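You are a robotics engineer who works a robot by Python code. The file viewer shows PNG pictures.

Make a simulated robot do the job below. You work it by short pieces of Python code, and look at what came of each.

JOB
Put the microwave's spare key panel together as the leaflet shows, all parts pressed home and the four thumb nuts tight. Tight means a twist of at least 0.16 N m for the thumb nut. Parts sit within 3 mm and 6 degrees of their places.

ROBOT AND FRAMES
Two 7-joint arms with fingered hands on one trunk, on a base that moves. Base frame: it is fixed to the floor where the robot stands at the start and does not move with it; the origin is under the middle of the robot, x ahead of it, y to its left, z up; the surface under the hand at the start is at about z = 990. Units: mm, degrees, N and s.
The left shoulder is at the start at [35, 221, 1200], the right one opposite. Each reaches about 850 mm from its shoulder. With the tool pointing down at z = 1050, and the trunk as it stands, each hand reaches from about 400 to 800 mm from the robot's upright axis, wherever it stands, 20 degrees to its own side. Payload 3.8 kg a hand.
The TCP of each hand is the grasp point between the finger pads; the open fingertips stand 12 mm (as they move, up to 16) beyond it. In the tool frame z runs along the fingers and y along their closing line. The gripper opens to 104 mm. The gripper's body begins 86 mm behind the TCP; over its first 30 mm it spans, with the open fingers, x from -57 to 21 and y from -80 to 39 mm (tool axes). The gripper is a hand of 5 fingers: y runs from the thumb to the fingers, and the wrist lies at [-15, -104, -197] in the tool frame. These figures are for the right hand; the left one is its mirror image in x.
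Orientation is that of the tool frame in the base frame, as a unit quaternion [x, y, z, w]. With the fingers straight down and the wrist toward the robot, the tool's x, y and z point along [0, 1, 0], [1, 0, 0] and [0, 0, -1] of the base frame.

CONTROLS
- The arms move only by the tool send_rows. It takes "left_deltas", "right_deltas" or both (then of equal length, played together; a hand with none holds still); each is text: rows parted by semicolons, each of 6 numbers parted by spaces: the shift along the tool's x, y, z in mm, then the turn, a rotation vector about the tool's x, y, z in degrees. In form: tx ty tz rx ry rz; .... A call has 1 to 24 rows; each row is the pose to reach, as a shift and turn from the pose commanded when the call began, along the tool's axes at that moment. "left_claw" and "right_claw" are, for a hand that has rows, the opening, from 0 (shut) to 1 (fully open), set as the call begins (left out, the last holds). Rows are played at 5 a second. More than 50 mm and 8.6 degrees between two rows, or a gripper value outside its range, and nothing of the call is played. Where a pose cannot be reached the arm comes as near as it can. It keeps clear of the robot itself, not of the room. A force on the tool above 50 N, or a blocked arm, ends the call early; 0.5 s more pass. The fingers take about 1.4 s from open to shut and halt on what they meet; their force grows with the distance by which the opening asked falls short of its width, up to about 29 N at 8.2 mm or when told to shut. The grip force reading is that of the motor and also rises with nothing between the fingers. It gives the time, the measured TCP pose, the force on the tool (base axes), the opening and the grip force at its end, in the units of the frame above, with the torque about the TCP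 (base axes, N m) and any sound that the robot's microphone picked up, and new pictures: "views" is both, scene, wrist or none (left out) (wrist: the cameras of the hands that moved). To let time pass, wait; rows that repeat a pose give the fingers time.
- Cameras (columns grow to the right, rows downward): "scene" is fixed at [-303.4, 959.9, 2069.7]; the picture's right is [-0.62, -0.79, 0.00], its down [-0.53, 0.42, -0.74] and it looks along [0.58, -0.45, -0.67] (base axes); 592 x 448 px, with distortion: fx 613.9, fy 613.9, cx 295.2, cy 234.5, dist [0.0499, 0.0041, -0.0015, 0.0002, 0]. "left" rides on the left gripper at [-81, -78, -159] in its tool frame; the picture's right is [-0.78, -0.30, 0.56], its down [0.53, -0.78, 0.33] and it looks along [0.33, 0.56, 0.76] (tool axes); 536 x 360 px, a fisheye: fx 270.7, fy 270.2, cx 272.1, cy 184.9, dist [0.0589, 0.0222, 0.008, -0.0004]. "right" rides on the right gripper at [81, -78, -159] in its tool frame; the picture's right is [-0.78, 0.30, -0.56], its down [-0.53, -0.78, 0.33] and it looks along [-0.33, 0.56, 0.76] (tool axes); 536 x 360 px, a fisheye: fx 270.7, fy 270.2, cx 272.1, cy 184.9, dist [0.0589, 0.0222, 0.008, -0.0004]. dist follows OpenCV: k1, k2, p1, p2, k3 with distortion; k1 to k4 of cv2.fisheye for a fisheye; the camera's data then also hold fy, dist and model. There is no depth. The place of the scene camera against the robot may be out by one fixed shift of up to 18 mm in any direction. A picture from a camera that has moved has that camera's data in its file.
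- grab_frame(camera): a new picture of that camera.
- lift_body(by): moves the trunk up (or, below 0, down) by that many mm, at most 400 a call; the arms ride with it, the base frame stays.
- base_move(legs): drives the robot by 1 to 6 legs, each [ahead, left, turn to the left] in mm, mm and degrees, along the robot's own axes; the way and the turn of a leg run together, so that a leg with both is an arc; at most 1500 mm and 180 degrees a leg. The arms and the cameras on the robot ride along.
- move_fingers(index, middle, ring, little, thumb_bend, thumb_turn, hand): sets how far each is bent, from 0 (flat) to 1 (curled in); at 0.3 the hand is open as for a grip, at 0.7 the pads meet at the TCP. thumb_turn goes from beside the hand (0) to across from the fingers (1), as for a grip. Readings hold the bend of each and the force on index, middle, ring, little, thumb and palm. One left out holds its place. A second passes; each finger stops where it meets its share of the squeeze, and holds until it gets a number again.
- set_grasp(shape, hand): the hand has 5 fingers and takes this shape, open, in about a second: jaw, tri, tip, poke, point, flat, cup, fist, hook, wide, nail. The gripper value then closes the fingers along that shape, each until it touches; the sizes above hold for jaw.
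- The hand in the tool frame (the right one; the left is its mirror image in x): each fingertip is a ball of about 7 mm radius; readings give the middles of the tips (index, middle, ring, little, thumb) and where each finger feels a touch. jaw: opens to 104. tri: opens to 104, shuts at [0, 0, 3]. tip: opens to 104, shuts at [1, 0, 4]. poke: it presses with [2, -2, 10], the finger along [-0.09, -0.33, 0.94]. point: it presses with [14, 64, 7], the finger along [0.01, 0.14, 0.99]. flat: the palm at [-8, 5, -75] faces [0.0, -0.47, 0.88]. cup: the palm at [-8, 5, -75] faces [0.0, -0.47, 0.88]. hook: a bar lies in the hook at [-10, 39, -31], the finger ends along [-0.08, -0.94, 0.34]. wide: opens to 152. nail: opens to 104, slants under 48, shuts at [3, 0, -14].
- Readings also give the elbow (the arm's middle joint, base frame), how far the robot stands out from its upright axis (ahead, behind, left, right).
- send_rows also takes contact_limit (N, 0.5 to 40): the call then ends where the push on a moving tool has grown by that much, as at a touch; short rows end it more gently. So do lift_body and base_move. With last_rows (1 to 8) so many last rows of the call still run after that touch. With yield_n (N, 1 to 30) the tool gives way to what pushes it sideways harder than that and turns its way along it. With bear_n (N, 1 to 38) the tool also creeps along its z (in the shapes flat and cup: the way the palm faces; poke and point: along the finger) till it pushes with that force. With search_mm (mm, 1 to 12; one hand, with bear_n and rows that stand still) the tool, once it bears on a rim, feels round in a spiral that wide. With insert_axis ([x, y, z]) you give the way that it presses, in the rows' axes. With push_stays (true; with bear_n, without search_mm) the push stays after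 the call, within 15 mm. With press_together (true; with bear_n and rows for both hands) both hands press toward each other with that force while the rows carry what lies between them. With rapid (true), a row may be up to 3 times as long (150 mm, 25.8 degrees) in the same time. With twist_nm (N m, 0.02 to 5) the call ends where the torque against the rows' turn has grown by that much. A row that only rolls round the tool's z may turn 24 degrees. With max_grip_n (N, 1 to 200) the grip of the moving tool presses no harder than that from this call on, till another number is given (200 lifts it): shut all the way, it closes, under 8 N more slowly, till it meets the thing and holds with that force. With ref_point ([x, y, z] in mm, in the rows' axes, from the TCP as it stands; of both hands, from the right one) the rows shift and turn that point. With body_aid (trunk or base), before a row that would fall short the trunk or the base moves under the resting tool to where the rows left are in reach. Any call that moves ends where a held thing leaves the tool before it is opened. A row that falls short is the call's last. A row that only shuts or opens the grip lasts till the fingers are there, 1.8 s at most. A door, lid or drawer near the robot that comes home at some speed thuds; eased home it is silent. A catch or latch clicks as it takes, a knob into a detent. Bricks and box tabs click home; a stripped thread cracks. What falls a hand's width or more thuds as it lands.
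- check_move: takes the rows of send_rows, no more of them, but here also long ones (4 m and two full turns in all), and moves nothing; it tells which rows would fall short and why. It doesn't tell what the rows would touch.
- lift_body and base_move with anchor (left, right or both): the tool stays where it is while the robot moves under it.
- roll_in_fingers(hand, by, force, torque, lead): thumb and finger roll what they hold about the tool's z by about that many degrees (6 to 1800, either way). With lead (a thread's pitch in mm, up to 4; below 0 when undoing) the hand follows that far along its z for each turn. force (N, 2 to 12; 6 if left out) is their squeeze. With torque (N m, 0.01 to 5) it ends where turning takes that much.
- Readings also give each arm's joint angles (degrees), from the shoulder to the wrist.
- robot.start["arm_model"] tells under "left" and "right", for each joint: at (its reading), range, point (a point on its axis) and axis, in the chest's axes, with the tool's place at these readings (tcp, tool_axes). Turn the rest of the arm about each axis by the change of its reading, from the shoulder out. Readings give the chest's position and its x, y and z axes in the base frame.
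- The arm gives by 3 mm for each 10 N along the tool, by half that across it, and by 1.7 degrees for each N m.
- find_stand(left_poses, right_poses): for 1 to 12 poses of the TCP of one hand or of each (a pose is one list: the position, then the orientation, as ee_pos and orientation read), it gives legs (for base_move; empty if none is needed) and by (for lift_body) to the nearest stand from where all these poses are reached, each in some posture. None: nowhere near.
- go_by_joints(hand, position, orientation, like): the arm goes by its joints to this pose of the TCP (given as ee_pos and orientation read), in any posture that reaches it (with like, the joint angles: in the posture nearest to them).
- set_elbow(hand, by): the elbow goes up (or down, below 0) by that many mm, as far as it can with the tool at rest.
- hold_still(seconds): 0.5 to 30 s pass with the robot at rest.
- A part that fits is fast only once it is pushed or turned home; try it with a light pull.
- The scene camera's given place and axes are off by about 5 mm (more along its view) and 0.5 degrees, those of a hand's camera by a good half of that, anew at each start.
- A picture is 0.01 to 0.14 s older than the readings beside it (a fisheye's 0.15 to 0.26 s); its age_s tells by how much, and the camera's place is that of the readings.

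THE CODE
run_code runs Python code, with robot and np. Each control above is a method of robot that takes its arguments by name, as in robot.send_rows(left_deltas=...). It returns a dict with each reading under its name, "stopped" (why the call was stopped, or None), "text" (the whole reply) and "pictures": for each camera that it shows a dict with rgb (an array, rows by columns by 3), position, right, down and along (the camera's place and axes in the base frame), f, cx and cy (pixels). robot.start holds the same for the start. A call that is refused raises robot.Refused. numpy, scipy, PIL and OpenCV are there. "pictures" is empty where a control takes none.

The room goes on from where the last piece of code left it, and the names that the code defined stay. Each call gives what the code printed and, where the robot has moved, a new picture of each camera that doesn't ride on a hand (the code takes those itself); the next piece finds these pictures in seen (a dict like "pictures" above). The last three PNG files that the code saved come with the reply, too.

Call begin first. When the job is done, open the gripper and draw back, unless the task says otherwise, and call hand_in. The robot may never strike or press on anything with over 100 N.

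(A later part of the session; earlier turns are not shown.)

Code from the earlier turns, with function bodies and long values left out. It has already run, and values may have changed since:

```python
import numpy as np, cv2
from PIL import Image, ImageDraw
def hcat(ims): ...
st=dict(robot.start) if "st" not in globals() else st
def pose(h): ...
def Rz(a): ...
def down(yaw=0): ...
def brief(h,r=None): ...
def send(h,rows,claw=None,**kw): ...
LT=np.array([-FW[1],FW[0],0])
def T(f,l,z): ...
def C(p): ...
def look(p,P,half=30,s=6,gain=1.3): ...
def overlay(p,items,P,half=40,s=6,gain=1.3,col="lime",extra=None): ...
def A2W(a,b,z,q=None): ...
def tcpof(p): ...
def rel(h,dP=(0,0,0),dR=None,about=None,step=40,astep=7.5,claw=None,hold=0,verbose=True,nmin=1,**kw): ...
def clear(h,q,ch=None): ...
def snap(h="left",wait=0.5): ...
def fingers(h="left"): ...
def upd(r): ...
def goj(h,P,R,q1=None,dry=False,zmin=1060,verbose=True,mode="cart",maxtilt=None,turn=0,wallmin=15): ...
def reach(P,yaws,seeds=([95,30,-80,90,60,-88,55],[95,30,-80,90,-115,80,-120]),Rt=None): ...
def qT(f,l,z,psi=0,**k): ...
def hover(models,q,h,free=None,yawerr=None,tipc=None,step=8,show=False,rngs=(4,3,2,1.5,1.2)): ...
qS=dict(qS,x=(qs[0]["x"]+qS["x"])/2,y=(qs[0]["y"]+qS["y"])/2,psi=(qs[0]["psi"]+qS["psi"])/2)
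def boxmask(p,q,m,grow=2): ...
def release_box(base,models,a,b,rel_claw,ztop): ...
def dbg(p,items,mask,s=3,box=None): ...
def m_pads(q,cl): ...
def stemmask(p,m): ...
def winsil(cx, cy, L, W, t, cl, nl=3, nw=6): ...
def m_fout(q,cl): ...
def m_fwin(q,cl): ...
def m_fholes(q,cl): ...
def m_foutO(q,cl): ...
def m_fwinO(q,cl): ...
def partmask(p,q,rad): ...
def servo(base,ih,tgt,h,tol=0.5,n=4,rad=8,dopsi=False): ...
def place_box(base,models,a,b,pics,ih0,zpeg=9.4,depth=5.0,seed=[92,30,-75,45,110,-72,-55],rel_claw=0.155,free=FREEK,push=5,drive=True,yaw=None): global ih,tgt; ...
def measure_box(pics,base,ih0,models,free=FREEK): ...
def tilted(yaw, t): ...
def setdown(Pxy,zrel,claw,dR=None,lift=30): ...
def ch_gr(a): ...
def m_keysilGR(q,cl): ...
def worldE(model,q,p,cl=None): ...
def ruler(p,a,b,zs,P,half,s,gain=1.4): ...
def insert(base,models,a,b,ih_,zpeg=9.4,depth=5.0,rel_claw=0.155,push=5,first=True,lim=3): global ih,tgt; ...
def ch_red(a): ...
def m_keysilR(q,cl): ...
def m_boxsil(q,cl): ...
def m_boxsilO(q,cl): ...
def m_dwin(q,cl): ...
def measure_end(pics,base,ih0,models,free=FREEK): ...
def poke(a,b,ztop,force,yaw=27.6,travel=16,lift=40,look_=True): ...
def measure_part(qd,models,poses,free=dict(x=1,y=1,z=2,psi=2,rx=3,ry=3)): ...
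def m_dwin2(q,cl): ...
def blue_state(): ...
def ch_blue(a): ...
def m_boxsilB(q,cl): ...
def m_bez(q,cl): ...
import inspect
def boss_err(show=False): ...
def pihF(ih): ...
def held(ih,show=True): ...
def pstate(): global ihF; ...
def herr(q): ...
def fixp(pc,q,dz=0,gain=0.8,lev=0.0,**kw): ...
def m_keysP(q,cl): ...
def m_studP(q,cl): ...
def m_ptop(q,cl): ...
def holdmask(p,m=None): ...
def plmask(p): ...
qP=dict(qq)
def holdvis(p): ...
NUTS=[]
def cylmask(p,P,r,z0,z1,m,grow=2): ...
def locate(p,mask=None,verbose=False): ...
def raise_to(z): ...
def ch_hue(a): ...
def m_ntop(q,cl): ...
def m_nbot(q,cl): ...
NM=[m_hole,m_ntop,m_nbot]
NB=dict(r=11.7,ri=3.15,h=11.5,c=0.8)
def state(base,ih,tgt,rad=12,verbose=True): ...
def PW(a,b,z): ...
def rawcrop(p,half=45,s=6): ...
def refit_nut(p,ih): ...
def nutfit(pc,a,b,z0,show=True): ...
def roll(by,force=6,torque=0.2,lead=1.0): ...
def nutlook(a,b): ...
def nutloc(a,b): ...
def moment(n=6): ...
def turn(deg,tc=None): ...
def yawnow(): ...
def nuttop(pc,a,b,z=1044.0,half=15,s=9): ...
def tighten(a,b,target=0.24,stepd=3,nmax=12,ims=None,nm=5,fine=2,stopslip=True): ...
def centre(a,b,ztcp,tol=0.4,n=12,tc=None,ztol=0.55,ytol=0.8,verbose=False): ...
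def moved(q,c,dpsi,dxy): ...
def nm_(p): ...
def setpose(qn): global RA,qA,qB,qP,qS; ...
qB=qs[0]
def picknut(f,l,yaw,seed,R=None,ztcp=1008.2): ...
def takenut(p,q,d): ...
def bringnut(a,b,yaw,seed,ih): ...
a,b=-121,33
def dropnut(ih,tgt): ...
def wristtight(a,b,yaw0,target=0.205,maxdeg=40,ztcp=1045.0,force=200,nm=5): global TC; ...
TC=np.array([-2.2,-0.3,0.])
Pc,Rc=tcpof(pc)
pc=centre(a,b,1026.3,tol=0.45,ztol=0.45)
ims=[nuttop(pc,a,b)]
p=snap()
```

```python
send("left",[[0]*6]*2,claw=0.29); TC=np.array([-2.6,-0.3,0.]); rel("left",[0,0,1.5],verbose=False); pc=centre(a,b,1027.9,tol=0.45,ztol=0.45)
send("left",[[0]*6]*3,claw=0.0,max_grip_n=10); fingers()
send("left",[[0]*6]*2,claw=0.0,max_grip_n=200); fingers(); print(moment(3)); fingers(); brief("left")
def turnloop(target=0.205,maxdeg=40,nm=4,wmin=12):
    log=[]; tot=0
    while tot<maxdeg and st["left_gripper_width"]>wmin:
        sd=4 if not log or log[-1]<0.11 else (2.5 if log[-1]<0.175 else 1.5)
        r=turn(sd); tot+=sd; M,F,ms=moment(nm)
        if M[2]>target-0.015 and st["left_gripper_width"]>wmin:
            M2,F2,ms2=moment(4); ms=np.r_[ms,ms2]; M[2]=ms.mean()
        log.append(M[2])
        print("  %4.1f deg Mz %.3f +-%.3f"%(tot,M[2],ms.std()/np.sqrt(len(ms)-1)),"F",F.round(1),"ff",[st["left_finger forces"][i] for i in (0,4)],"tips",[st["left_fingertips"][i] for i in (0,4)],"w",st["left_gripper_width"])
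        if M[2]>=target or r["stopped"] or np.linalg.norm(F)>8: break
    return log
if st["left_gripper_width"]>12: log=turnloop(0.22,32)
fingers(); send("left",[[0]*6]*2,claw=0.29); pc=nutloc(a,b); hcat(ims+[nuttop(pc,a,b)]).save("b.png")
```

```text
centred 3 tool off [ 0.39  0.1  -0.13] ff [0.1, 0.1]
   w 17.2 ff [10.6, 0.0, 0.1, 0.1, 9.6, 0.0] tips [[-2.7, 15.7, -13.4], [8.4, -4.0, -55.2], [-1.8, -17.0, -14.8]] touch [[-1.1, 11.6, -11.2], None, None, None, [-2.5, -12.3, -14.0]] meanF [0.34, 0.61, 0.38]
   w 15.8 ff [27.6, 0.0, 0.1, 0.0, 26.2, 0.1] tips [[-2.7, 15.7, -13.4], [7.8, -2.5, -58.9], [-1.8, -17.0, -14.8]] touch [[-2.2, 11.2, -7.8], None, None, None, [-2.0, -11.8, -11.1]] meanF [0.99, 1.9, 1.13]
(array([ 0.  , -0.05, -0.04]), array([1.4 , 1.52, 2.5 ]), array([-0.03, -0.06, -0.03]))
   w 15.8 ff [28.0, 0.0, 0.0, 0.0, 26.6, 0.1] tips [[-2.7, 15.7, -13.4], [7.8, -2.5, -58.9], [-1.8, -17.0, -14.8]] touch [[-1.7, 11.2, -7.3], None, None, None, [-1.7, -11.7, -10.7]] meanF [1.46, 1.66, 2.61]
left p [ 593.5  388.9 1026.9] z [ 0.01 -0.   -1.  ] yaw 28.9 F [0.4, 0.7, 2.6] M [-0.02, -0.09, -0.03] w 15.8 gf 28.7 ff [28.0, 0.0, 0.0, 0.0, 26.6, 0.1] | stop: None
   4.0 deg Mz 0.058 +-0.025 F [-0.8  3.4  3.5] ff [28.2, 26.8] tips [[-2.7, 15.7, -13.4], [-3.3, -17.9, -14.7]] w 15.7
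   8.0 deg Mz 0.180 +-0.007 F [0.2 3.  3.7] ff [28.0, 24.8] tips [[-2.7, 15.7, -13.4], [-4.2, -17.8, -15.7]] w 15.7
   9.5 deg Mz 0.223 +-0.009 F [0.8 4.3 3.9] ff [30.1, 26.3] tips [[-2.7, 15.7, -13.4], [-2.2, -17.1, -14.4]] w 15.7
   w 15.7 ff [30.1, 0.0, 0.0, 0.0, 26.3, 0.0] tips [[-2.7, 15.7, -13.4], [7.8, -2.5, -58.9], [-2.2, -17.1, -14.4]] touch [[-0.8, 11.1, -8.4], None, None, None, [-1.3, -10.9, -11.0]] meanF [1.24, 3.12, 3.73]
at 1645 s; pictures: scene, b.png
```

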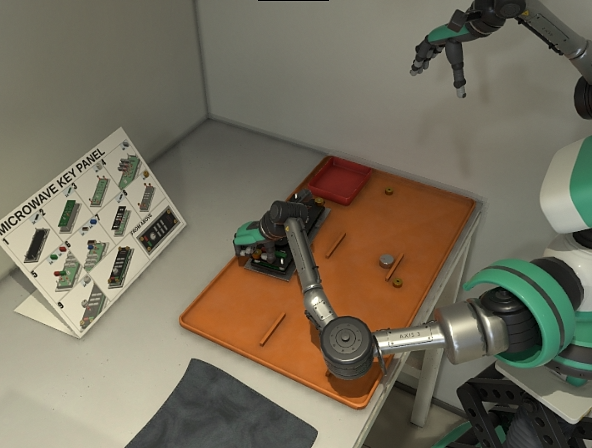

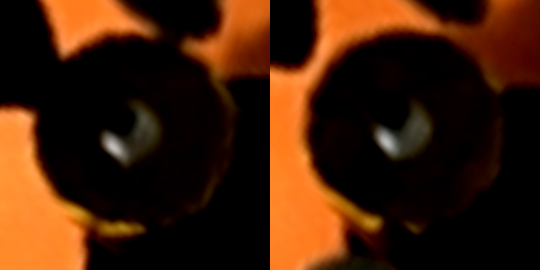

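```python
def nailtight(a,b,yaw0,target=0.235,ztcp=1028.7,maxdeg=30):
    global TC
    TC=np.array([-2.3,-0.4,0.]); send("left",[[0]*6],claw=0.29)
    if abs(yaw0-yawnow())>1: rel("left",[0,0,0.8],Rz(yaw0-yawnow()),about=pose("left")[0]+pose("left")[1]@TC,verbose=False)
    pc=centre(a,b,ztcp,tol=0.45,ztol=0.5)
    if not pc["ok"]: return None
    im=look(pc,PW(a,b,1044),22,8,gain=2)
    send("left",[[0]*6]*3,claw=0.0,max_grip_n=10)
    send("left",[[0]*6]*2,claw=0.0,max_grip_n=200)
    for k in range(3):
        M,F,ms=moment(3); fingers(); print("   M",M.round(2))
        if F[2]<0.6 or st["left_gripper_width"]<12: break
        rel("left",[0,0,min(1.2,0.35*F[2]+0.2)],verbose=False)
    log=turnloop(target,maxdeg) if st["left_gripper_width"]>12 else []
    fingers(); brief("left"); send("left",[[0]*6]*2,claw=0.29); pc=nutloc(a,b); hcat([im,look(pc,PW(a,b,1044),22,8,gain=2)]).save("b.png")
    print("max %.3f"%max(log+[0]),"yaw %.1f"%yawnow(),"cam",pc["info"]["cam"][0][:3].round(1),"ff",st["left_finger forces"])
    return log
log=nailtight(a,b,27)
```

```text
centred 4 tool off [ 0.4   0.16 -0.29] ff [0.0, 0.0]
   w 15.9 ff [28.3, 0.0, 0.0, 0.1, 28.1, 0.1] tips [[-5.5, 16.2, -12.7], [8.0, -1.7, -59.2], [1.1, -18.0, -15.5]] touch [[0.2, 11.0, -7.4], None, None, None, [2.9, -11.4, -10.5]] meanF [1.2, 0.06, 1.32]
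   M [ 0.01 -0.05 -0.06]
   w 15.2 ff [27.5, 0.1, 0.0, 0.0, 28.1, 0.0] tips [[-2.7, 16.1, -12.4], [8.0, -1.7, -59.2], [-2.7, -17.1, -15.3]] touch [[0.9, 11.5, -8.4], None, None, None, [1.0, -10.6, -9.1]] meanF [2.12, -3.67, 0.37]
   M [ 0.02  0.05 -0.17]
   4.0 deg Mz -0.160 +-0.007 F [ 1.8 -4.  -0.1] ff [25.8, 27.0] tips [[-2.7, 16.1, -12.4], [-4.1, -17.2, -14.9]] w 15.2
   8.0 deg Mz -0.085 +-0.009 F [ 0.2 -2.6  0. ] ff [24.5, 26.0] tips [[-2.5, 16.4, -12.9], [-3.7, -16.7, -15.1]] w 15.2
  12.0 deg Mz 0.055 +-0.018 F [ 2.4 -1.6  1.3] ff [26.2, 25.5] tips [[-3.1, 14.5, -13.2], [-4.8, -16.4, -15.4]] w 15.2
  16.0 deg Mz 0.182 +-0.013 F [ 2.3 -0.8  1.4] ff [27.0, 23.9] tips [[-3.1, 14.5, -13.2], [-5.2, -17.0, -15.1]] w 15.3
  17.5 deg Mz 0.216 +-0.008 F [ 2.2 -2.1  0.1] ff [26.9, 24.1] tips [[-3.6, 15.1, -13.1], [-0.8, -16.1, -14.0]] w 15.3
  19.0 deg Mz 0.200 +-0.004 F [ 1.  -3.2  0.9] ff [26.3, 25.2] tips [[-3.6, 15.1, -13.1], [-0.8, -16.1, -14.0]] w 15.3
  20.5 deg Mz 0.177 +-0.012 F [ 2.6 -4.1 -0.6] ff [26.9, 24.4] tips [[-4.3, 15.2, -13.0], [-1.8, -16.3, -13.4]] w 15.4
  22.0 deg Mz 0.203 +-0.017 F [ 2.1 -2.4  0. ] ff [27.2, 24.6] tips [[-3.1, 14.4, -12.5], [-2.0, -16.3, -14.6]] w 15.7
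  23.5 deg Mz 0.226 +-0.006 F [ 2.5 -1.9  0.4] ff [27.1, 24.3] tips [[-3.1, 14.4, -12.5], [-3.1, -17.0, -15.2]] w 15.7
  25.0 deg Mz 0.234 +-0.008 F [ 0.5 -0.5  1.1] ff [26.4, 25.7] tips [[-3.1, 14.4, -12.5], [-3.1, -17.0, -15.2]] w 15.7
  26.5 deg Mz 0.217 +-0.015 F [-0.1 -0.6  1. ] ff [26.4, 25.9] tips [[-3.1, 14.4, -12.5], [-3.1, -17.0, -15.2]] w 15.7
  28.0 deg Mz 0.217 +-0.010 F [-0.3 -0.4  0.7] ff [25.9, 26.0] tips [[-3.1, 14.4, -12.5], [-3.1, -17.0, -15.2]] w 15.7
  29.5 deg Mz 0.242 +-0.007 F [-0.3 -0.6  0.6] ff [26.9, 26.3] tips [[-3.1, 14.4, -12.5], [-1.8, -16.4, -15.4]] w 15.7
   w 15.7 ff [26.9, 0.0, 0.0, 0.0, 26.3, 0.0] tips [[-3.1, 14.4, -12.5], [8.0, -1.7, -59.2], [-1.8, -16.4, -15.4]] touch [[-1.0, 10.7, -8.3], None, None, None, [-1.1, -12.2, -10.4]] meanF [-0.77, -1.67, 0.47]
left p [ 594.7  388.5 1027.3] z [-0.  0. -1.] yaw -3.1 F [-1.3, -1.8, 0.8] M [0.06, 0.04, 0.23] w 15.7 gf 28.9 ff [26.9, 0.0, 0.0, 0.0, 26.3, 0.0] | stop: None
max 0.242 yaw -3.4 cam [ 1.1 -0.1  1.1] ff [0.1, 0.1, 0.0, 0.1, 0.0, 0.1]
at 1700 s; pictures: scene, b.png
```

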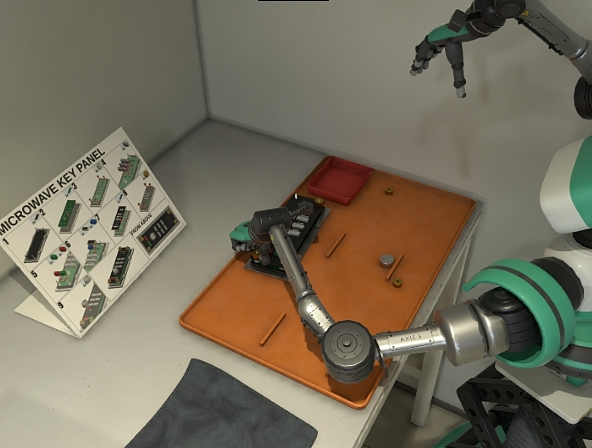

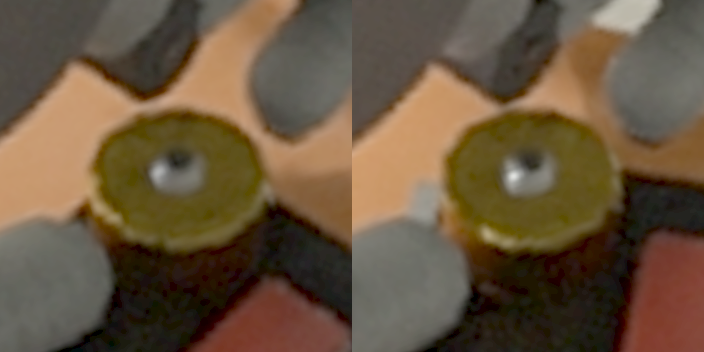

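```python
rel("left",[0,0,45],step=8,verbose=False); raise_to(1100)
NUTS.append((-121,33,1046))
upd(robot.set_grasp(shape="tip",hand="left")); send("left",[[0]*6],claw=0.33)
P3=T(527,-294,1008)
for y in (-70,-55,-40,-25):
    for z in (0,77):
        r=reach(P3+[0,0,z],[y],seeds=([85,25,-75,80,90,-70,-10],[90,20,-65,60,95,-75,-35]))[0]
        print(r, None if r[1] is None else np.round(clear("left",np.array(r[2],float))))
```

```text
(-70, 31, [84, 8, -69, 55, 87, -67, -30]) [ 13.  67. 996.]
(-70, 30, [92, 7, -68, 52, 92, -72, -28]) [  14.  109. 1075.]
(-55, 35, [84, 12, -72, 64, 77, -63, -7]) [ 18.  66. 996.]
(-55, 34, [92, 11, -71, 62, 83, -68, -6]) [  15.  107. 1073.]
(-40, 36, [85, 13, -75, 70, 66, -63, 16]) [ 15.  70. 999.]
(-40, 35, [93, 12, -74, 68, 73, -68, 15]) [  14.  111. 1072.]
(-25, 35, [86, 12, -78, 73, 57, -67, 37]) [ 19.  73. 995.]
(-25, 35, [95, 12, -78, 71, 65, -71, 35]) [  24.  119. 1069.]
at 1705 s; pictures: scene
```

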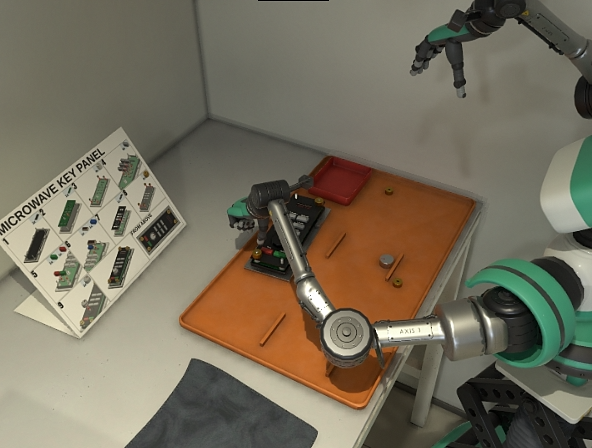

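```python
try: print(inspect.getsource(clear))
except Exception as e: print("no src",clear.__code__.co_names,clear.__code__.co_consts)
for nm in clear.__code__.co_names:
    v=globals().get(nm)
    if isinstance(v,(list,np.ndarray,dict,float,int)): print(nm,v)
goj("left",T(527,-255,1085),down(-35),q1=[93,14,-75,72,70,-68,20],zmin=1065)
p=snap(); Image.fromarray((255*(p["rgb"]/255.)**(1/1.5)).astype(np.uint8)).resize((1072,720),Image.LANCZOS).save("a.png")
```

```text
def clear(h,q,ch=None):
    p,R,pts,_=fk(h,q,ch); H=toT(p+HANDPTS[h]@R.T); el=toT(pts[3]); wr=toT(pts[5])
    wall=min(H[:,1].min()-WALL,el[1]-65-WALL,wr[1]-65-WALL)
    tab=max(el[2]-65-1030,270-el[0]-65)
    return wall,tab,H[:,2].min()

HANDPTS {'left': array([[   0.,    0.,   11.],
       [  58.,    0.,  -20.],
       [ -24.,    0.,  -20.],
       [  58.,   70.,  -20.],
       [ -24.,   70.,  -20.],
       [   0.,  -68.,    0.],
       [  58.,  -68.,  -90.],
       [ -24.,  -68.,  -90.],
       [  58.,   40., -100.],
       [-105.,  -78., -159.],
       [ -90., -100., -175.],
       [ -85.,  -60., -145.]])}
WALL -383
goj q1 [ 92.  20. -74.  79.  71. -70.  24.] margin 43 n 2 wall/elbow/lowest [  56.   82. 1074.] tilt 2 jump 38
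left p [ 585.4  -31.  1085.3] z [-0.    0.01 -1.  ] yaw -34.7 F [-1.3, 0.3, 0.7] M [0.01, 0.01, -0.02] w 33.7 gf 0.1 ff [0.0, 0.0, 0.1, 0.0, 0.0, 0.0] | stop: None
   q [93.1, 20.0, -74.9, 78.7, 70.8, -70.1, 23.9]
at 1709 s; pictures: scene, a.png
```

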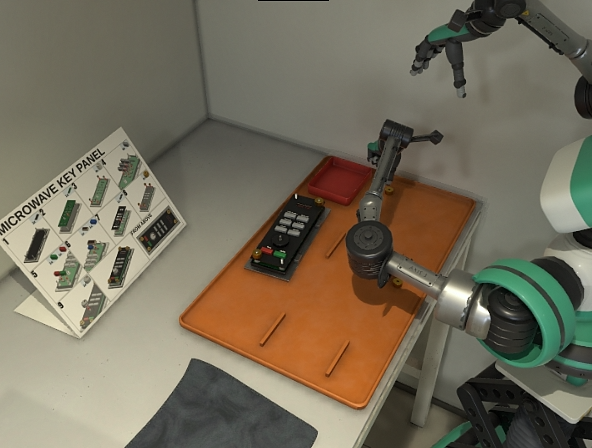

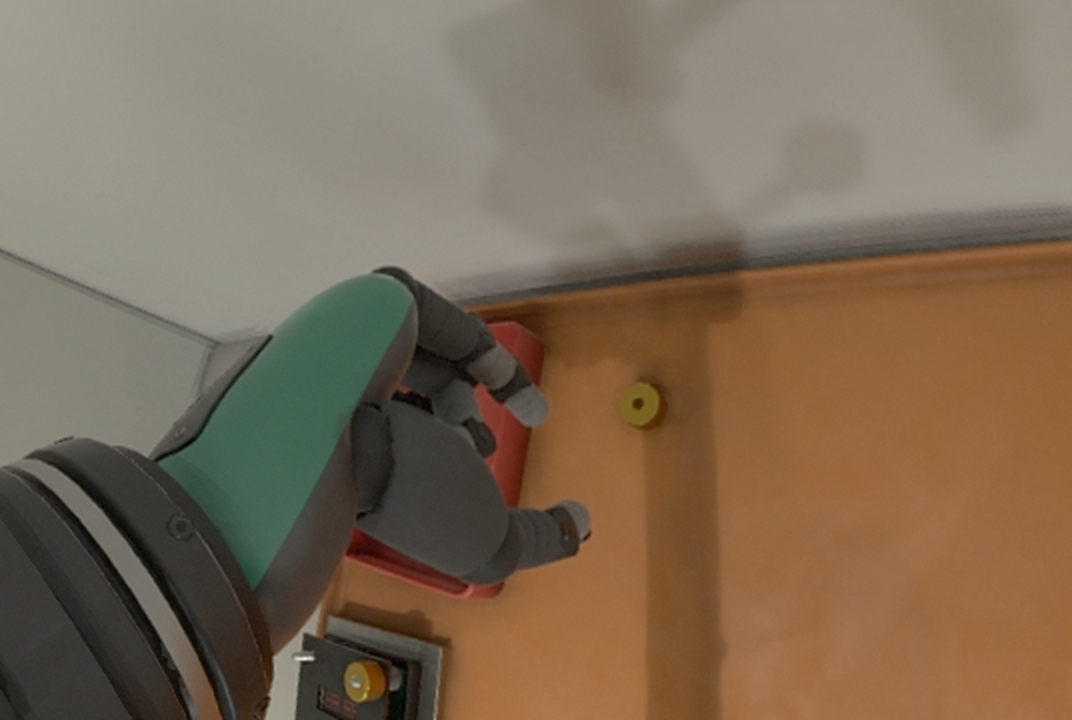

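```python
q=qT(527,-294,1007.0,**NB)
p,q,d=hover(NM,q,45,rngs=(6,4,3,2,1.5,1.2))
r=rel("left",d,step=4,contact_limit=3); assert not r["stopped"]
p,q,d=hover(NM,q,22); r=rel("left",d,step=6,verbose=False)
p,q,d=hover(NM,q,9,rngs=(2.5,2,1.5,1.2))
hcat([overlay(p,[(m,q) for m in NM],[q["x"],q["y"],1004],40,6)]).save("a.png")
ihn=takenut(p,q,d); brief("left")
raise_to(1095); rel("left",LT*70,step=15,verbose=False)
print(reach(PW(121,33,1045),[-30,-15,0,15,29],seeds=([88,24,-69,55,56,-69,30],)))
print(reach(PW(121,33,1028),[-30,-15,0,15,29],seeds=([88,24,-69,55,56,-69,30],)))
```

```text
part f 531.6 l -298.7 z 1007.0 psi(T) 0.0 rx 0.0 ry 0.0 inl 47 / 54 pinch off [-21.1  39.4  30.3]
left p [ 603.7  -69.7 1053.3] z [-0.  0. -1.] yaw -34.7 F [1.0, -0.1, 0.3] M [0.03, 0.01, 0.03] w 33.7 gf 0.1 ff [0.1, 0.1, 0.0, 0.1, 0.1, 0.0] | stop: None
  part f 531.6 l -297.9 z 1007.0 psi(T) 0.0 rx 0.0 ry 0.0 inl 40 / 53 pinch off [-1.4 -0.3 23.3]
  part f 530.7 l -298.1 z 1007.0 psi(T) 0.0 rx 0.0 ry 0.0 inl 37 / 45 pinch off [ 2.1 -0.4 13.7]
   w 20.1 ff [6.6, 0.0, 0.1, 0.0, 6.6, 0.0] tips [[-0.6, 17.2, 3.5], [9.5, -4.3, -58.6], [-0.2, -16.1, 2.9]] touch [[-0.6, 12.2, 3.6], None, None, None, [-0.1, -10.1, 3.0]] meanF [0.12, -0.05, 0.45]
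  grasp z 1008.4 ih0 (array([-0.82,  1.16,  1.38]), array([ -0.04,  -0.27, -57.51])) w 20.1 [6.7, 0.0, 0.0, 0.1, 6.6, 0.0]
  inhand (array([-1.09,  0.82,  1.41]), array([ 0.64, -0.4 ,  0.  ])) 22 34
  inhand (array([-0.86,  0.78,  1.42]), array([ 0.71, -0.34,  0.  ])) 22 35
left p [ 605.4  -69.  1034.1] z [-0.  0. -1.] yaw -34.7 F [0.4, 0.2, -0.4] M [0.03, 0.02, 0.02] w 20.1 gf 6.3 ff [6.7, 0.0, 0.0, 0.1, 6.6, 0.0] | stop: None
[(-30, 38, [87, 20, -57, 40, 72, -67, -16]), (-15, 46, [86, 23, -61, 49, 63, -67, 7]), (0, 45, [87, 23, -65, 53, 54, -70, 28]), (15, 40, [88, 20, -68, 52, 47, -75, 45]), (29, 35, [91, 15, -71, 47, 43, -80, 58])]
[(-30, 39, [85, 20, -57, 41, 71, -66, -16]), (-15, 46, [84, 23, -61, 50, 62, -65, 7]), (0, 46, [85, 23, -65, 53, 53, -68, 28]), (15, 41, [87, 20, -68, 52, 46, -74, 46]), (29, 36, [89, 16, -71, 47, 42, -79, 59])]
at 1725 s; pictures: scene, a.png
```

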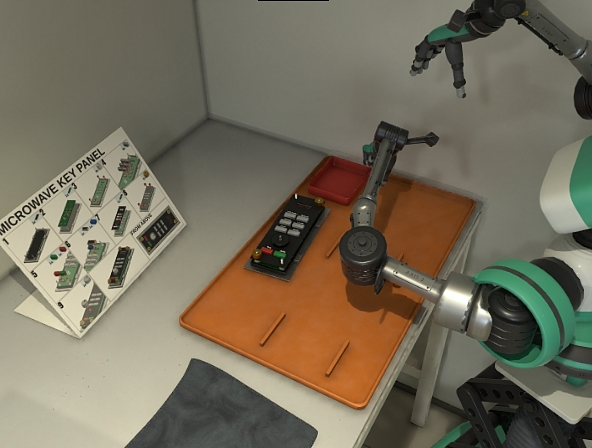

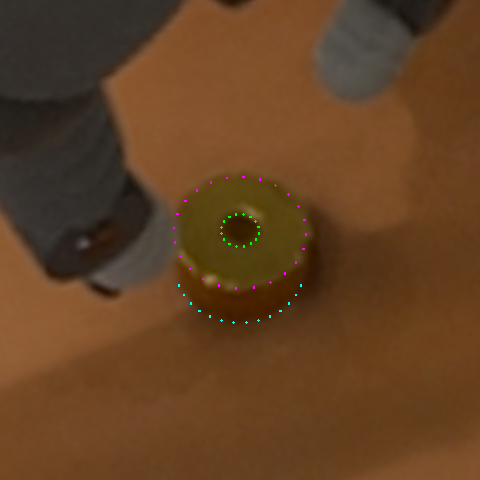

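```python
a,b=121,33
ihn,tgt=bringnut(a,b,5,[92,22,-66,50,55,-73,33],ihn)
```

```text
goj q1 [ 93.  21. -67.  51.  54. -74.  32.] margin 41 n 1 wall/elbow/lowest [  82.  111. 1078.] tilt 1 jump 32
left p [ 714.1  176.5 1090. ] z [-0. -0. -1.] yaw 5.2 F [0.4, 0.6, -1.3] M [0.01, 0.0, -0.01] w 18.6 gf 6.9 ff [6.3, 0.0, 0.0, 0.0, 6.3, 0.0] | stop: None
   q [91.6, 20.3, -64.1, 50.5, 52.2, -75.1, 31.4]
  inhand (array([-0.6 ,  0.96,  1.41]), array([ 0.47, -0.26,  0.  ])) r 11.09 31 35
  err a,b,z [ 0.37  1.27 30.02] psi -24.1 rx -0.2 ry 0.5 | cam [ 0.1  0.1 -0.4] 113 / 147 F [-0.48, 0.12, -0.11]
  err a,b,z [-0.36  0.2   8.66] psi -24.1 rx -0.2 ry 0.5 | cam [1.2 0.9 0.2] 87 / 122 F [0.09, 0.13, -0.16]
  inhand (array([-0.56,  0.94,  1.41]), array([ 0.47, -0.26,  0.  ])) r 11.03 31 34
  err a,b,z [-0.33  0.16  8.76] psi -24.1 rx -0.2 ry 0.5 | cam [1.2 0.8 0.2] 89 / 122 F [0.07, -0.01, -0.66]
  err a,b,z [0.35 0.03 2.03] psi -24.1 rx -0.3 ry 0.6 | cam [0.2 0.5 0.2] 83 / 117 F [0.0, 0.06, -0.52]
  inhand (array([-0.47,  0.91,  1.41]), array([ 0.47, -0.26,  0.  ])) r 11.12 29 34
at 1731 s; pictures: scene, b.png
```

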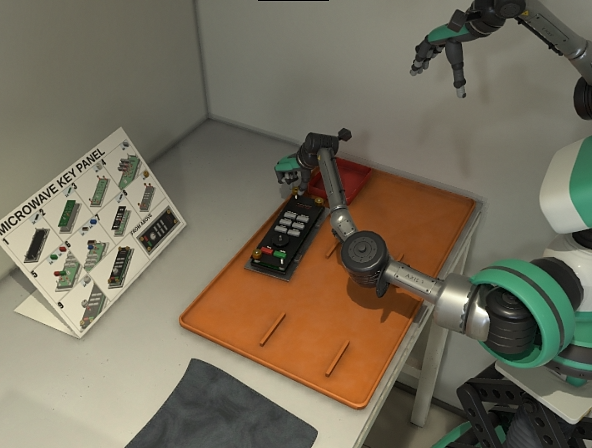

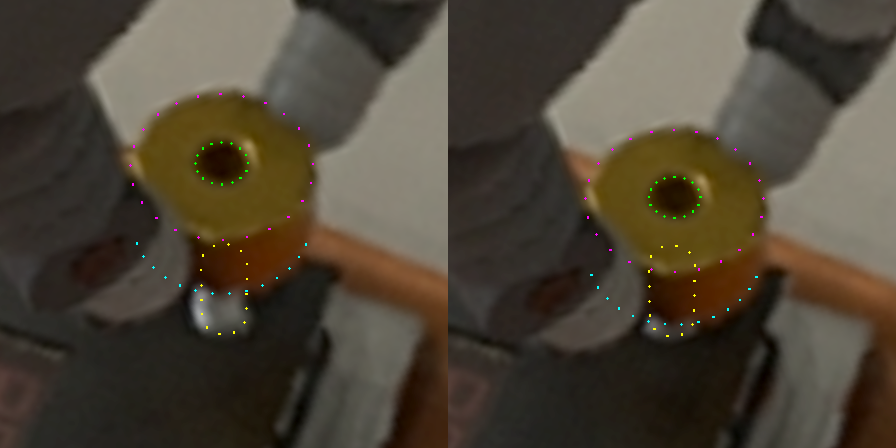

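```python
zb=dropnut(ihn,tgt)
```

```text
left p [ 711.3  176.7 1047.3] z [-0.  0. -1.] yaw 5.2 F [-1.8, 0.1, 1.2] M [0.02, 0.03, 0.02] w 19.6 gf 7.1 ff [6.4, 0.1, 0.1, 0.1, 6.8, 0.1] | stop: stopped in row 19 (left hand): the force on the tool changed by as much as was asked; the commanded pose now lies on the row's line, as far along as the tool got
  err a,b,z [ -0.67   0.09 -10.67] psi -24.1 rx -0.2 ry 0.5 | cam [ 0.2 -0.   0.1] 79 / 109 F [-1.0, 0.44, 0.05]
   w 19.6 ff [5.4, 0.0, 0.1, 0.0, 7.4, 0.0] tips [[-0.6, 17.2, 3.5], [9.3, -2.5, -59.3], [-0.3, -16.2, 2.9]] touch [[0.2, 11.6, 4.4], None, None, None, [0.4, -11.7, 2.5]] meanF [-1.0, 0.44, 0.05]
  inhand (array([-0.14,  0.4 ,  1.41]), array([ 0.47, -0.26,  0.  ])) r 11.33 27 33
bottom 1035.6
at 1737 s; pictures: scene, b.png
```

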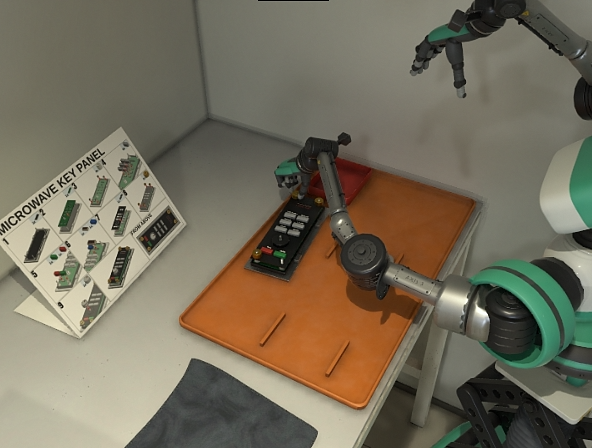

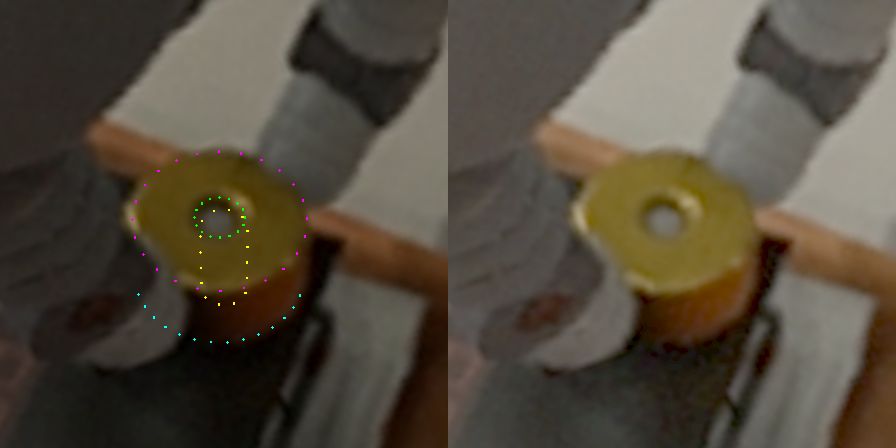

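```python
im0=look(snap(),tgt,22,9,gain=2)
r=roll(720,torque=None,lead=1.0); pc,q,im1=nutlook(a,b); fingers()
TC=np.array([0,0.0,0.]); pc=centre(a,b,1045.3,tol=0.5,ztol=0.7)
r=roll(330,force=8,torque=None,lead=0.3); pc,q,im2=nutlook(a,b); fingers()
hcat([im0,im1,im2]).save("b.png")
```

```text
roll: ['fingers rolled: 719.0', 'strokes: 21'] | stopped: None | pos [713.3, 176.0, 1047.7] yaw 5.2 t 1779.0
  nut top 1043.75 r 11.21 16 23 tcp [  -0.6    -0.11 1046.58]
   w 24.3 ff [0.0, 0.0, 0.0, 0.0, 0.0, 0.0] tips [[-0.2, 21.3, 5.1], [9.0, -4.4, -47.2], [0.2, -21.1, 2.8]] touch None meanF [-0.24, -0.08, 0.17]
  centred 3 tool off [-0.16 -0.35 -0.52] ff [0.0, 0.0]
roll: ['fingers rolled: 330.0', 'strokes: 13'] | stopped: None | pos [713.2, 175.6, 1045.9] yaw 5.3 t 1811.2
  nut top 1043.32 r 11.15 15 22 tcp [  -0.38    0.04 1046.34]
   w 28.3 ff [0.1, 0.0, 0.1, 0.0, 0.0, 0.0] tips [[-1.2, 19.9, 4.2], [8.8, -3.5, -47.9], [-0.1, -22.4, 3.4]] touch None meanF [0.04, 0.13, -0.18]
at 1812 s; pictures: scene, b.png
```

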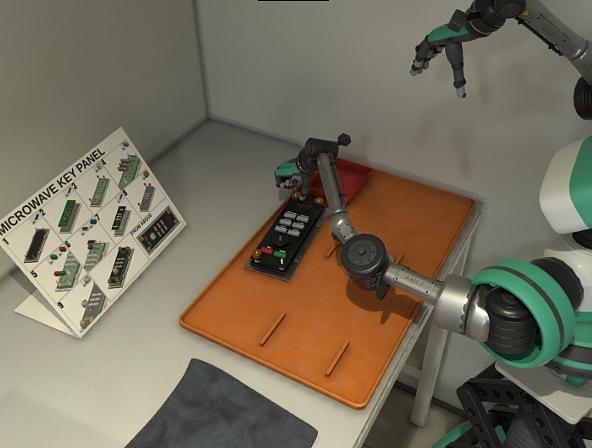

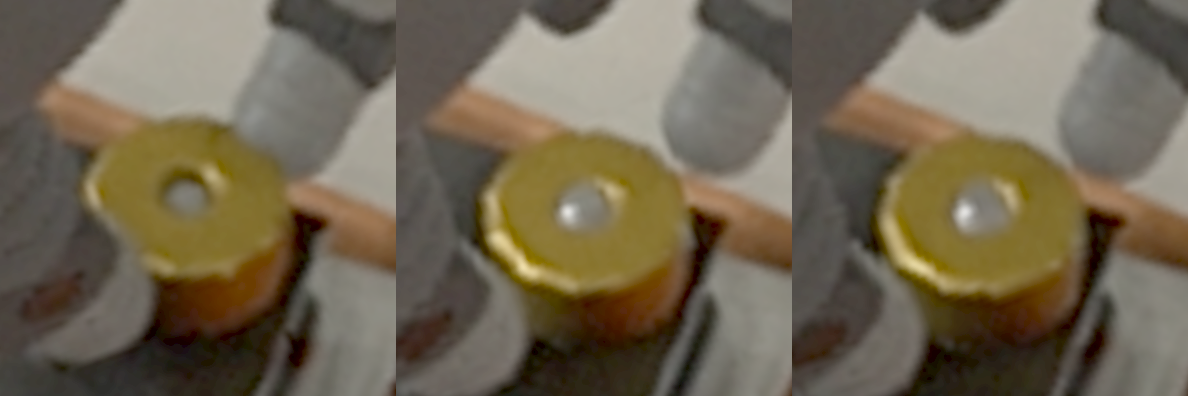

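```python
def tonail(a,b,yaw):
    global TC
    raise_to(1078); rel("left",[0,0,0],Rz(yaw-yawnow()),verbose=False)
    upd(robot.set_grasp(shape="nail",hand="left")); send("left",[[0]*6]*2,claw=0.29)
    TC=np.array([-2.3,-0.4,0.]); centre(a,b,1046,n=1); pc=centre(a,b,1032,n=2,tol=0.8,ztol=1.2); return pc
pc=tonail(a,b,3)
log=nailtight(a,b,3,target=0.23,maxdeg=34)
```

```text
NOT centred 1 tool off [ 0.75  2.16 -2.03] ff [0.0, 0.0]
  centred 1 tool off [ 0.21 -0.78 -0.2 ] ff [0.0, 0.0]
  centred 7 tool off [ 0.29 -0.44 -0.29] ff [0.0, 0.1]
   w 16.4 ff [13.5, 0.0, 0.1, 0.0, 13.7, 0.0] tips [[-3.2, 15.2, -13.2], [8.8, -1.5, -58.9], [-2.5, -16.2, -15.3]] touch [[-1.2, 11.2, -9.5], None, None, None, [-0.4, -11.7, -11.7]] meanF [0.06, 0.0, 1.21]
   M [ 0.02 -0.01 -0.  ]
   w 16.3 ff [12.5, 0.1, 0.1, 0.0, 13.7, 0.0] tips [[-3.2, 15.2, -13.2], [8.8, -1.5, -58.9], [-2.5, -16.2, -15.3]] touch [[-1.5, 10.7, -10.2], None, None, None, [-0.6, -12.0, -10.8]] meanF [-0.9, -0.09, -0.42]
   M [-0.01  0.02  0.01]
   4.0 deg Mz 0.075 +-0.017 F [-0.9  0.2  0. ] ff [24.7, 25.6] tips [[-3.2, 15.2, -13.2], [-2.7, -16.7, -15.1]] w 15.6
   8.0 deg Mz 0.100 +-0.006 F [-3.9  0.6  0. ] ff [23.8, 27.3] tips [[-3.2, 15.2, -13.2], [-2.6, -16.4, -13.7]] w 15.6
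  12.0 deg Mz 0.092 +-0.005 F [-3.9  0.6 -0. ] ff [24.2, 27.2] tips [[-3.2, 15.2, -13.2], [-1.8, -17.1, -13.7]] w 15.6
  16.0 deg Mz 0.130 +-0.007 F [-5.2  0.3  0. ] ff [23.8, 28.2] tips [[-3.2, 15.2, -13.2], [-1.8, -17.1, -13.7]] w 15.6
  18.5 deg Mz 0.150 +-0.014 F [-4.2  0.8  0. ] ff [25.5, 28.9] tips [[-3.2, 15.2, -13.2], [-1.8, -17.1, -13.7]] w 15.3
  21.0 deg Mz 0.150 +-0.004 F [-4.6  1.   0.8] ff [25.9, 29.3] tips [[-3.2, 15.2, -13.2], [-1.8, -17.1, -13.7]] w 15.3
  23.5 deg Mz 0.152 +-0.006 F [-6.  -0.6  0.6] ff [25.5, 29.9] tips [[-3.2, 15.2, -13.2], [-1.8, -17.1, -13.7]] w 15.4
  26.0 deg Mz 0.148 +-0.011 F [-6.  -0.4  0.9] ff [26.0, 30.3] tips [[-3.2, 15.2, -13.2], [-1.8, -17.1, -13.7]] w 15.4
  28.5 deg Mz 0.145 +-0.006 F [-6.2 -0.3 -0. ] ff [25.4, 30.0] tips [[-3.2, 15.2, -13.2], [-1.8, -17.1, -13.7]] w 15.3
  31.0 deg Mz 0.158 +-0.009 F [-4.3  0.7 -0.1] ff [26.4, 29.5] tips [[-3.2, 15.2, -13.2], [-1.8, -17.1, -13.7]] w 15.0
  33.5 deg Mz 0.168 +-0.009 F [-4.4  0.5  0.3] ff [26.1, 29.2] tips [[-3.2, 15.2, -13.2], [-1.8, -17.1, -13.7]] w 14.9
  36.0 deg Mz 0.198 +-0.006 F [-5.3  0.1 -0.7] ff [25.6, 28.8] tips [[-3.2, 15.2, -13.2], [-1.8, -17.1, -13.7]] w 14.8
   w 14.8 ff [25.6, 0.1, 0.0, 0.0, 28.8, 0.0] tips [[-3.2, 15.2, -13.2], [8.8, -1.5, -58.9], [-1.8, -17.1, -13.7]] touch [[-0.9, 10.8, -9.2], None, None, None, [0.0, -12.1, -9.0]] meanF [-5.26, 0.29, -0.58]
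left p [ 715.4  176.5 1028.5] z [ 0. -0. -1.] yaw -32.9 F [-5.5, -0.4, -0.9] M [0.02, -0.04, 0.21] w 14.8 gf 28.7 ff [25.6, 0.1, 0.0, 0.0, 28.8, 0.0] | stop: None
max 0.198 yaw -32.6 cam [-0.2 -0.2  1.2] ff [0.0, 0.1, 0.1, 0.0, 0.1, 0.0]
at 1873 s; pictures: scene, b.png
```

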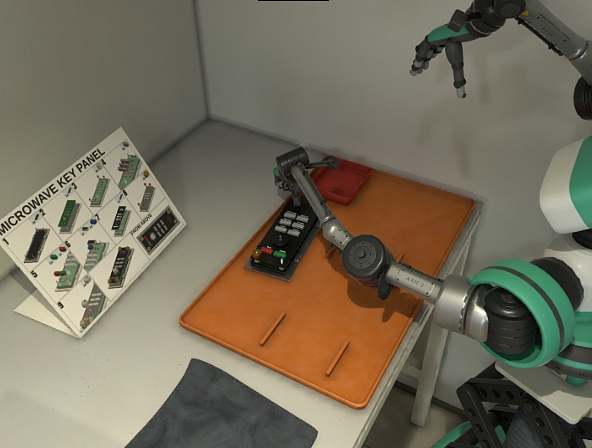

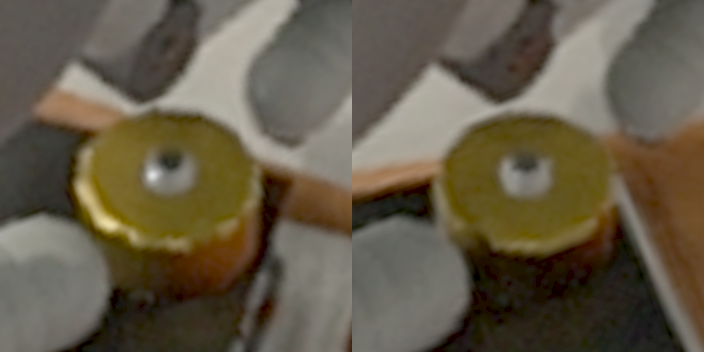

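```python
log=nailtight(a,b,3,target=0.235,maxdeg=30)
```

```text
centred 4 tool off [ 0.44 -0.26  0.27] ff [0.1, 0.0]
   w 17.4 ff [13.3, 0.0, 0.0, 0.0, 12.4, 0.0] tips [[-3.5, 15.5, -12.2], [9.9, -3.1, -57.8], [-1.2, -16.4, -15.3]] touch [[-0.3, 11.1, -9.1], None, None, None, [-1.9, -11.8, -13.0]] meanF [1.41, -0.14, 0.46]
   M [-0.01 -0.02 -0.04]
   4.0 deg Mz -0.057 +-0.021 F [ 1.6 -1.1 -0.2] ff [27.6, 25.8] tips [[-4.4, 15.1, -13.2], [-0.2, -17.8, -14.9]] w 15.6
   8.0 deg Mz -0.070 +-0.014 F [ 2.7 -1.3  1.2] ff [27.6, 25.2] tips [[-4.4, 15.1, -13.2], [-2.5, -17.1, -14.3]] w 15.6
  12.0 deg Mz -0.060 +-0.018 F [ 2.7 -1.1  1. ] ff [27.9, 25.5] tips [[-3.0, 15.3, -13.4], [-3.1, -17.1, -15.3]] w 15.3
  16.0 deg Mz 0.028 +-0.018 F [ 3.6 -0.6  3. ] ff [27.9, 24.6] tips [[-3.0, 15.3, -13.4], [-3.5, -16.4, -15.5]] w 15.4
  20.0 deg Mz 0.190 +-0.008 F [1.7 0.6 1.7] ff [26.4, 25.9] tips [[-3.0, 15.3, -13.4], [-5.4, -17.8, -14.8]] w 15.2
  21.5 deg Mz 0.205 +-0.012 F [ 3.4 -0.4  1.8] ff [29.0, 26.6] tips [[-3.0, 15.3, -13.4], [-2.4, -17.6, -13.7]] w 15.3
  23.0 deg Mz 0.229 +-0.007 F [ 2.5 -0.8  1.8] ff [29.6, 26.0] tips [[-3.0, 15.3, -13.4], [-2.4, -17.6, -13.7]] w 15.3
  24.5 deg Mz 0.215 +-0.010 F [ 3.  -0.7  1.9] ff [29.6, 25.6] tips [[-3.0, 15.3, -13.4], [-2.3, -16.8, -14.1]] w 15.3
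  26.0 deg Mz 0.223 +-0.012 F [ 1.2 -2.6  1.3] ff [28.8, 25.7] tips [[-3.0, 15.3, -13.4], [-2.5, -17.7, -13.6]] w 15.3
  27.5 deg Mz 0.228 +-0.011 F [ 0.9 -2.1  2.5] ff [28.8, 26.1] tips [[-3.0, 15.3, -13.4], [-2.5, -17.7, -13.6]] w 15.3
  29.0 deg Mz 0.239 +-0.007 F [-1.6 -2.2  1.7] ff [27.0, 26.4] tips [[-3.0, 15.3, -13.4], [-3.3, -17.4, -13.7]] w 15.2
   w 15.2 ff [27.0, 0.0, 0.1, 0.0, 26.4, 0.1] tips [[-3.0, 15.3, -13.4], [8.4, -2.5, -58.3], [-3.3, -17.4, -13.7]] touch [[-0.9, 10.7, -8.2], None, None, None, [0.2, -12.3, -9.0]] meanF [-1.21, -2.67, 1.42]
left p [ 714.3  176.8 1029.1] z [-0.01  0.   -1.  ] yaw -26.1 F [-0.9, -2.4, 1.2] M [0.06, 0.11, 0.21] w 15.2 gf 29.0 ff [27.0, 0.0, 0.1, 0.0, 26.4, 0.1] | stop: None
max 0.239 yaw -26.4 cam [ 1.1 -0.1  0.7] ff [0.0, 0.0, 0.0, 0.0, 0.0, 0.1]
at 1922 s; pictures: scene, b.png
```

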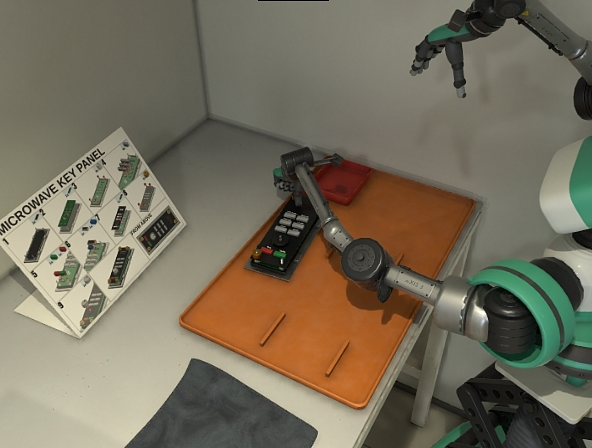

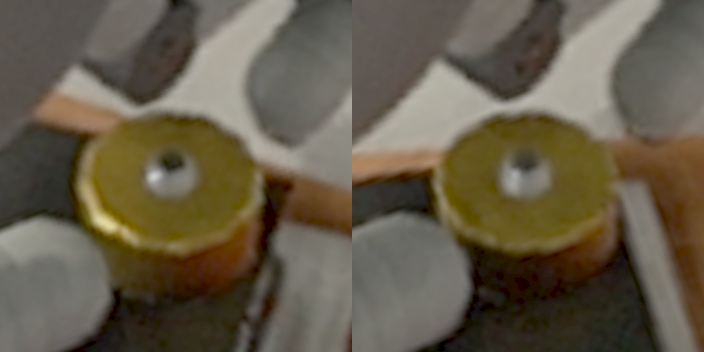

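```python
rel("left",[0,0,45],step=8,verbose=False); NUTS.append((121,33,1046))
a,b=121,-33
rel("left",PW(a,b,0)-PW(121,33,0),Rz(12-yawnow()),step=15,verbose=False)
centre(a,b,1046,n=1); centre(a,b,1032,n=2,tol=0.8,ztol=1.2)
log=nailtight(a,b,12,target=0.235,maxdeg=34)
```

```text
NOT centred 1 tool off [ 0.22  0.38 -1.86] ff [0.1, 0.0]
  centred 2 tool off [-0.78  0.58 -0.04] ff [0.2, 0.1]
  NOT centred 12 tool off [2.22 0.68 0.89] ff [0.0, 0.1]
at 1946 s; pictures: scene
```

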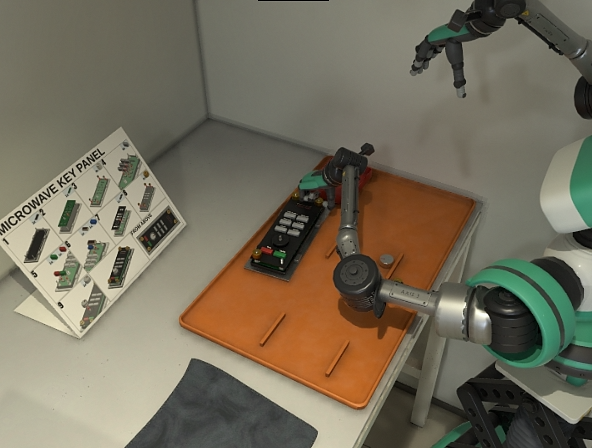

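```python
brief("left"); fingers()
for k in range(3):
    pc=nutloc(a,b); Pc,Rc=tcpof(pc); print(pc["info"]["cam"],pc["info"]["inl"],pc["info"]["n"],(Rc.T@(Pc+Rc@TC-PW(a,b,1028.7))).round(2))
overlay(pc,[(m_keysP,qP),(m_studP,qP),(m_fout,qP),(holdvis(pc),qB)],A2W(90,-10,1030,qS),90,5,gain=2).save("a.png")
Image.fromarray((255*(pc["rgb"]/255.)**(1/1.5)).astype(np.uint8)).resize((1072,720),Image.LANCZOS).save("b.png")
```

```text
left p [ 655.7  148.3 1027.5] z [ 0.01  0.   -1.  ] yaw 11.9 F [0.9, 0.5, -0.2] M [0.01, -0.02, 0.02] w 30.4 gf 0.0 ff [0.0, 0.0, 0.0, 0.0, 0.1, 0.0] | stop: None
   w 30.4 ff [0.0, 0.0, 0.0, 0.0, 0.1, 0.0] tips [[-2.4, 23.1, -13.6], [9.2, -4.4, -46.4], [-2.1, -23.3, -14.8]] touch None meanF [0.12, 0.06, 0.0]
[[ 0.65  0.09  0.22  0.01  0.   -0.05]] 52 73 [2.22 0.65 0.91]
[[ 0.67  0.04  0.22  0.01  0.   -0.05]] 54 75 [2.2  0.68 0.91]
[[ 0.67  0.06  0.25  0.02  0.01 -0.06]] 54 75 [2.23 0.68 0.88]
at 1947 s; pictures: scene, a.png, b.png
```

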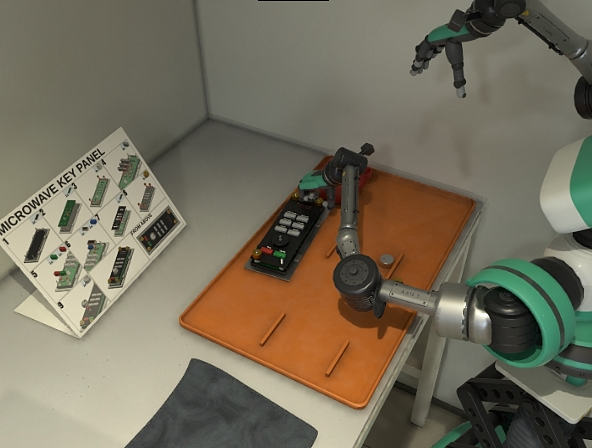

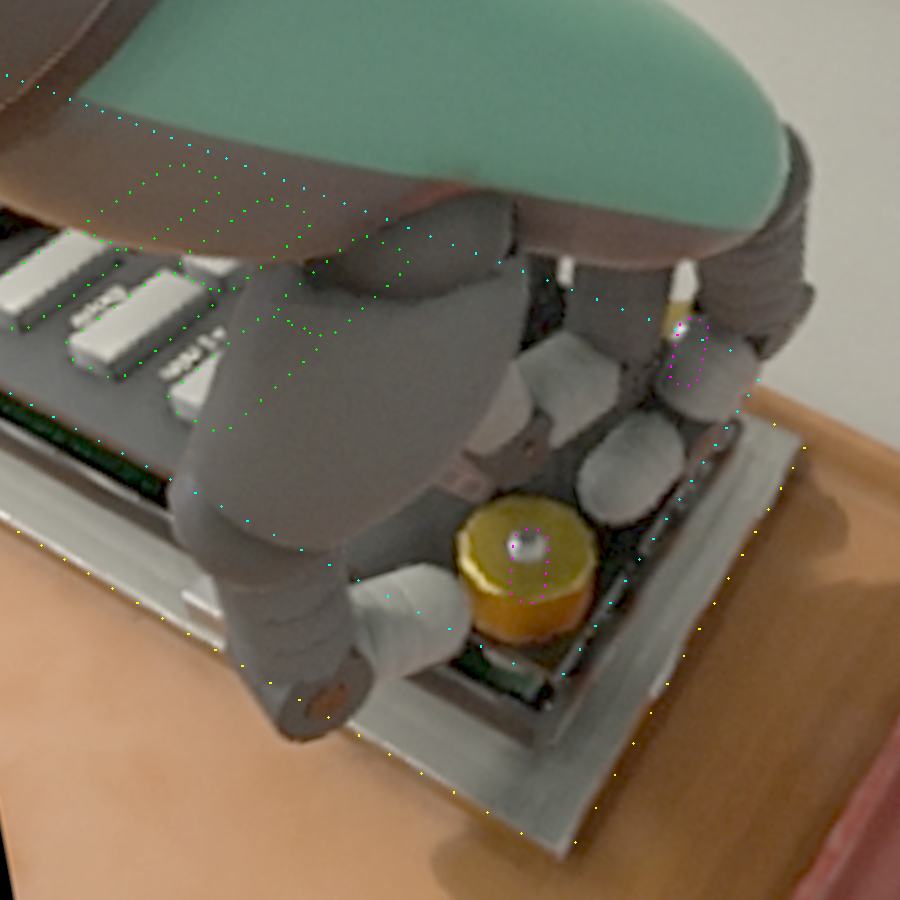

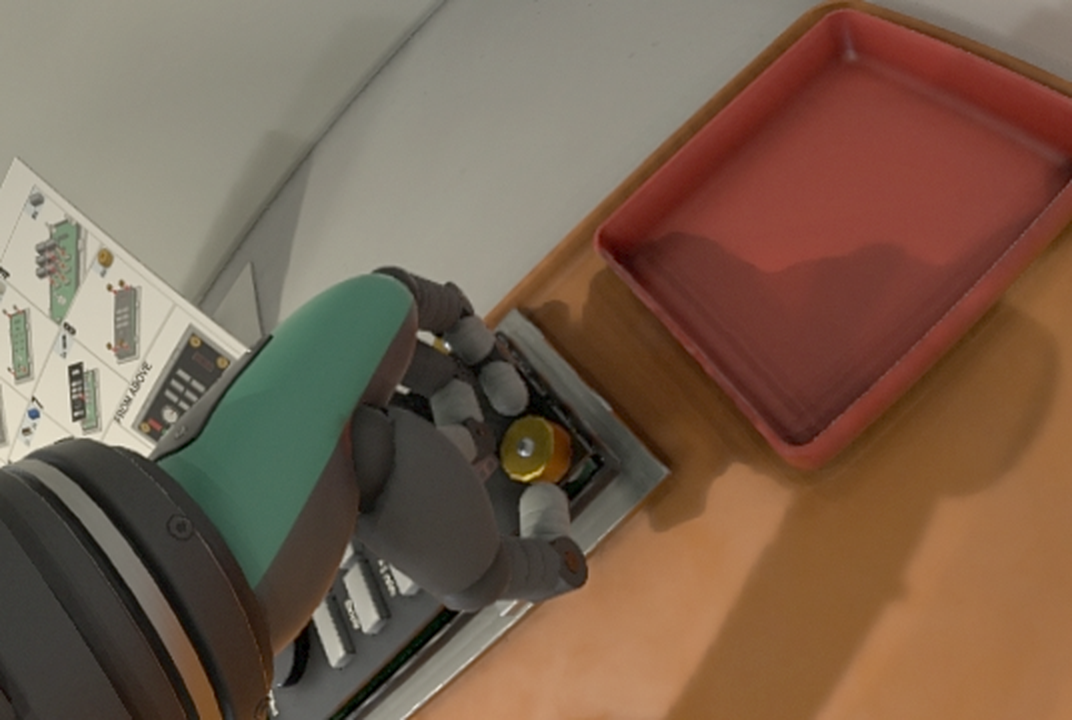

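```python
pc=centre(a,b,1028.7,tol=0.5,ztol=0.55,verbose=True,n=10)
```

```text
off [2.22 0.67 0.9 ]  off [-0.12 -0.12 -1.08]  off [-0.26 -0.12 -1.1 ]  off [-0.76 -0.52 -0.36]  off [-0.82 -0.53 -0.48]  off [1.36 0.39 1.91]  off [-0.2   0.27  0.84]  off [-0.25  0.71  0.18]  centred 7 tool off [-0.25  0.71  0.18] ff [0.0, 0.0]
at 1954 s; pictures: scene
```

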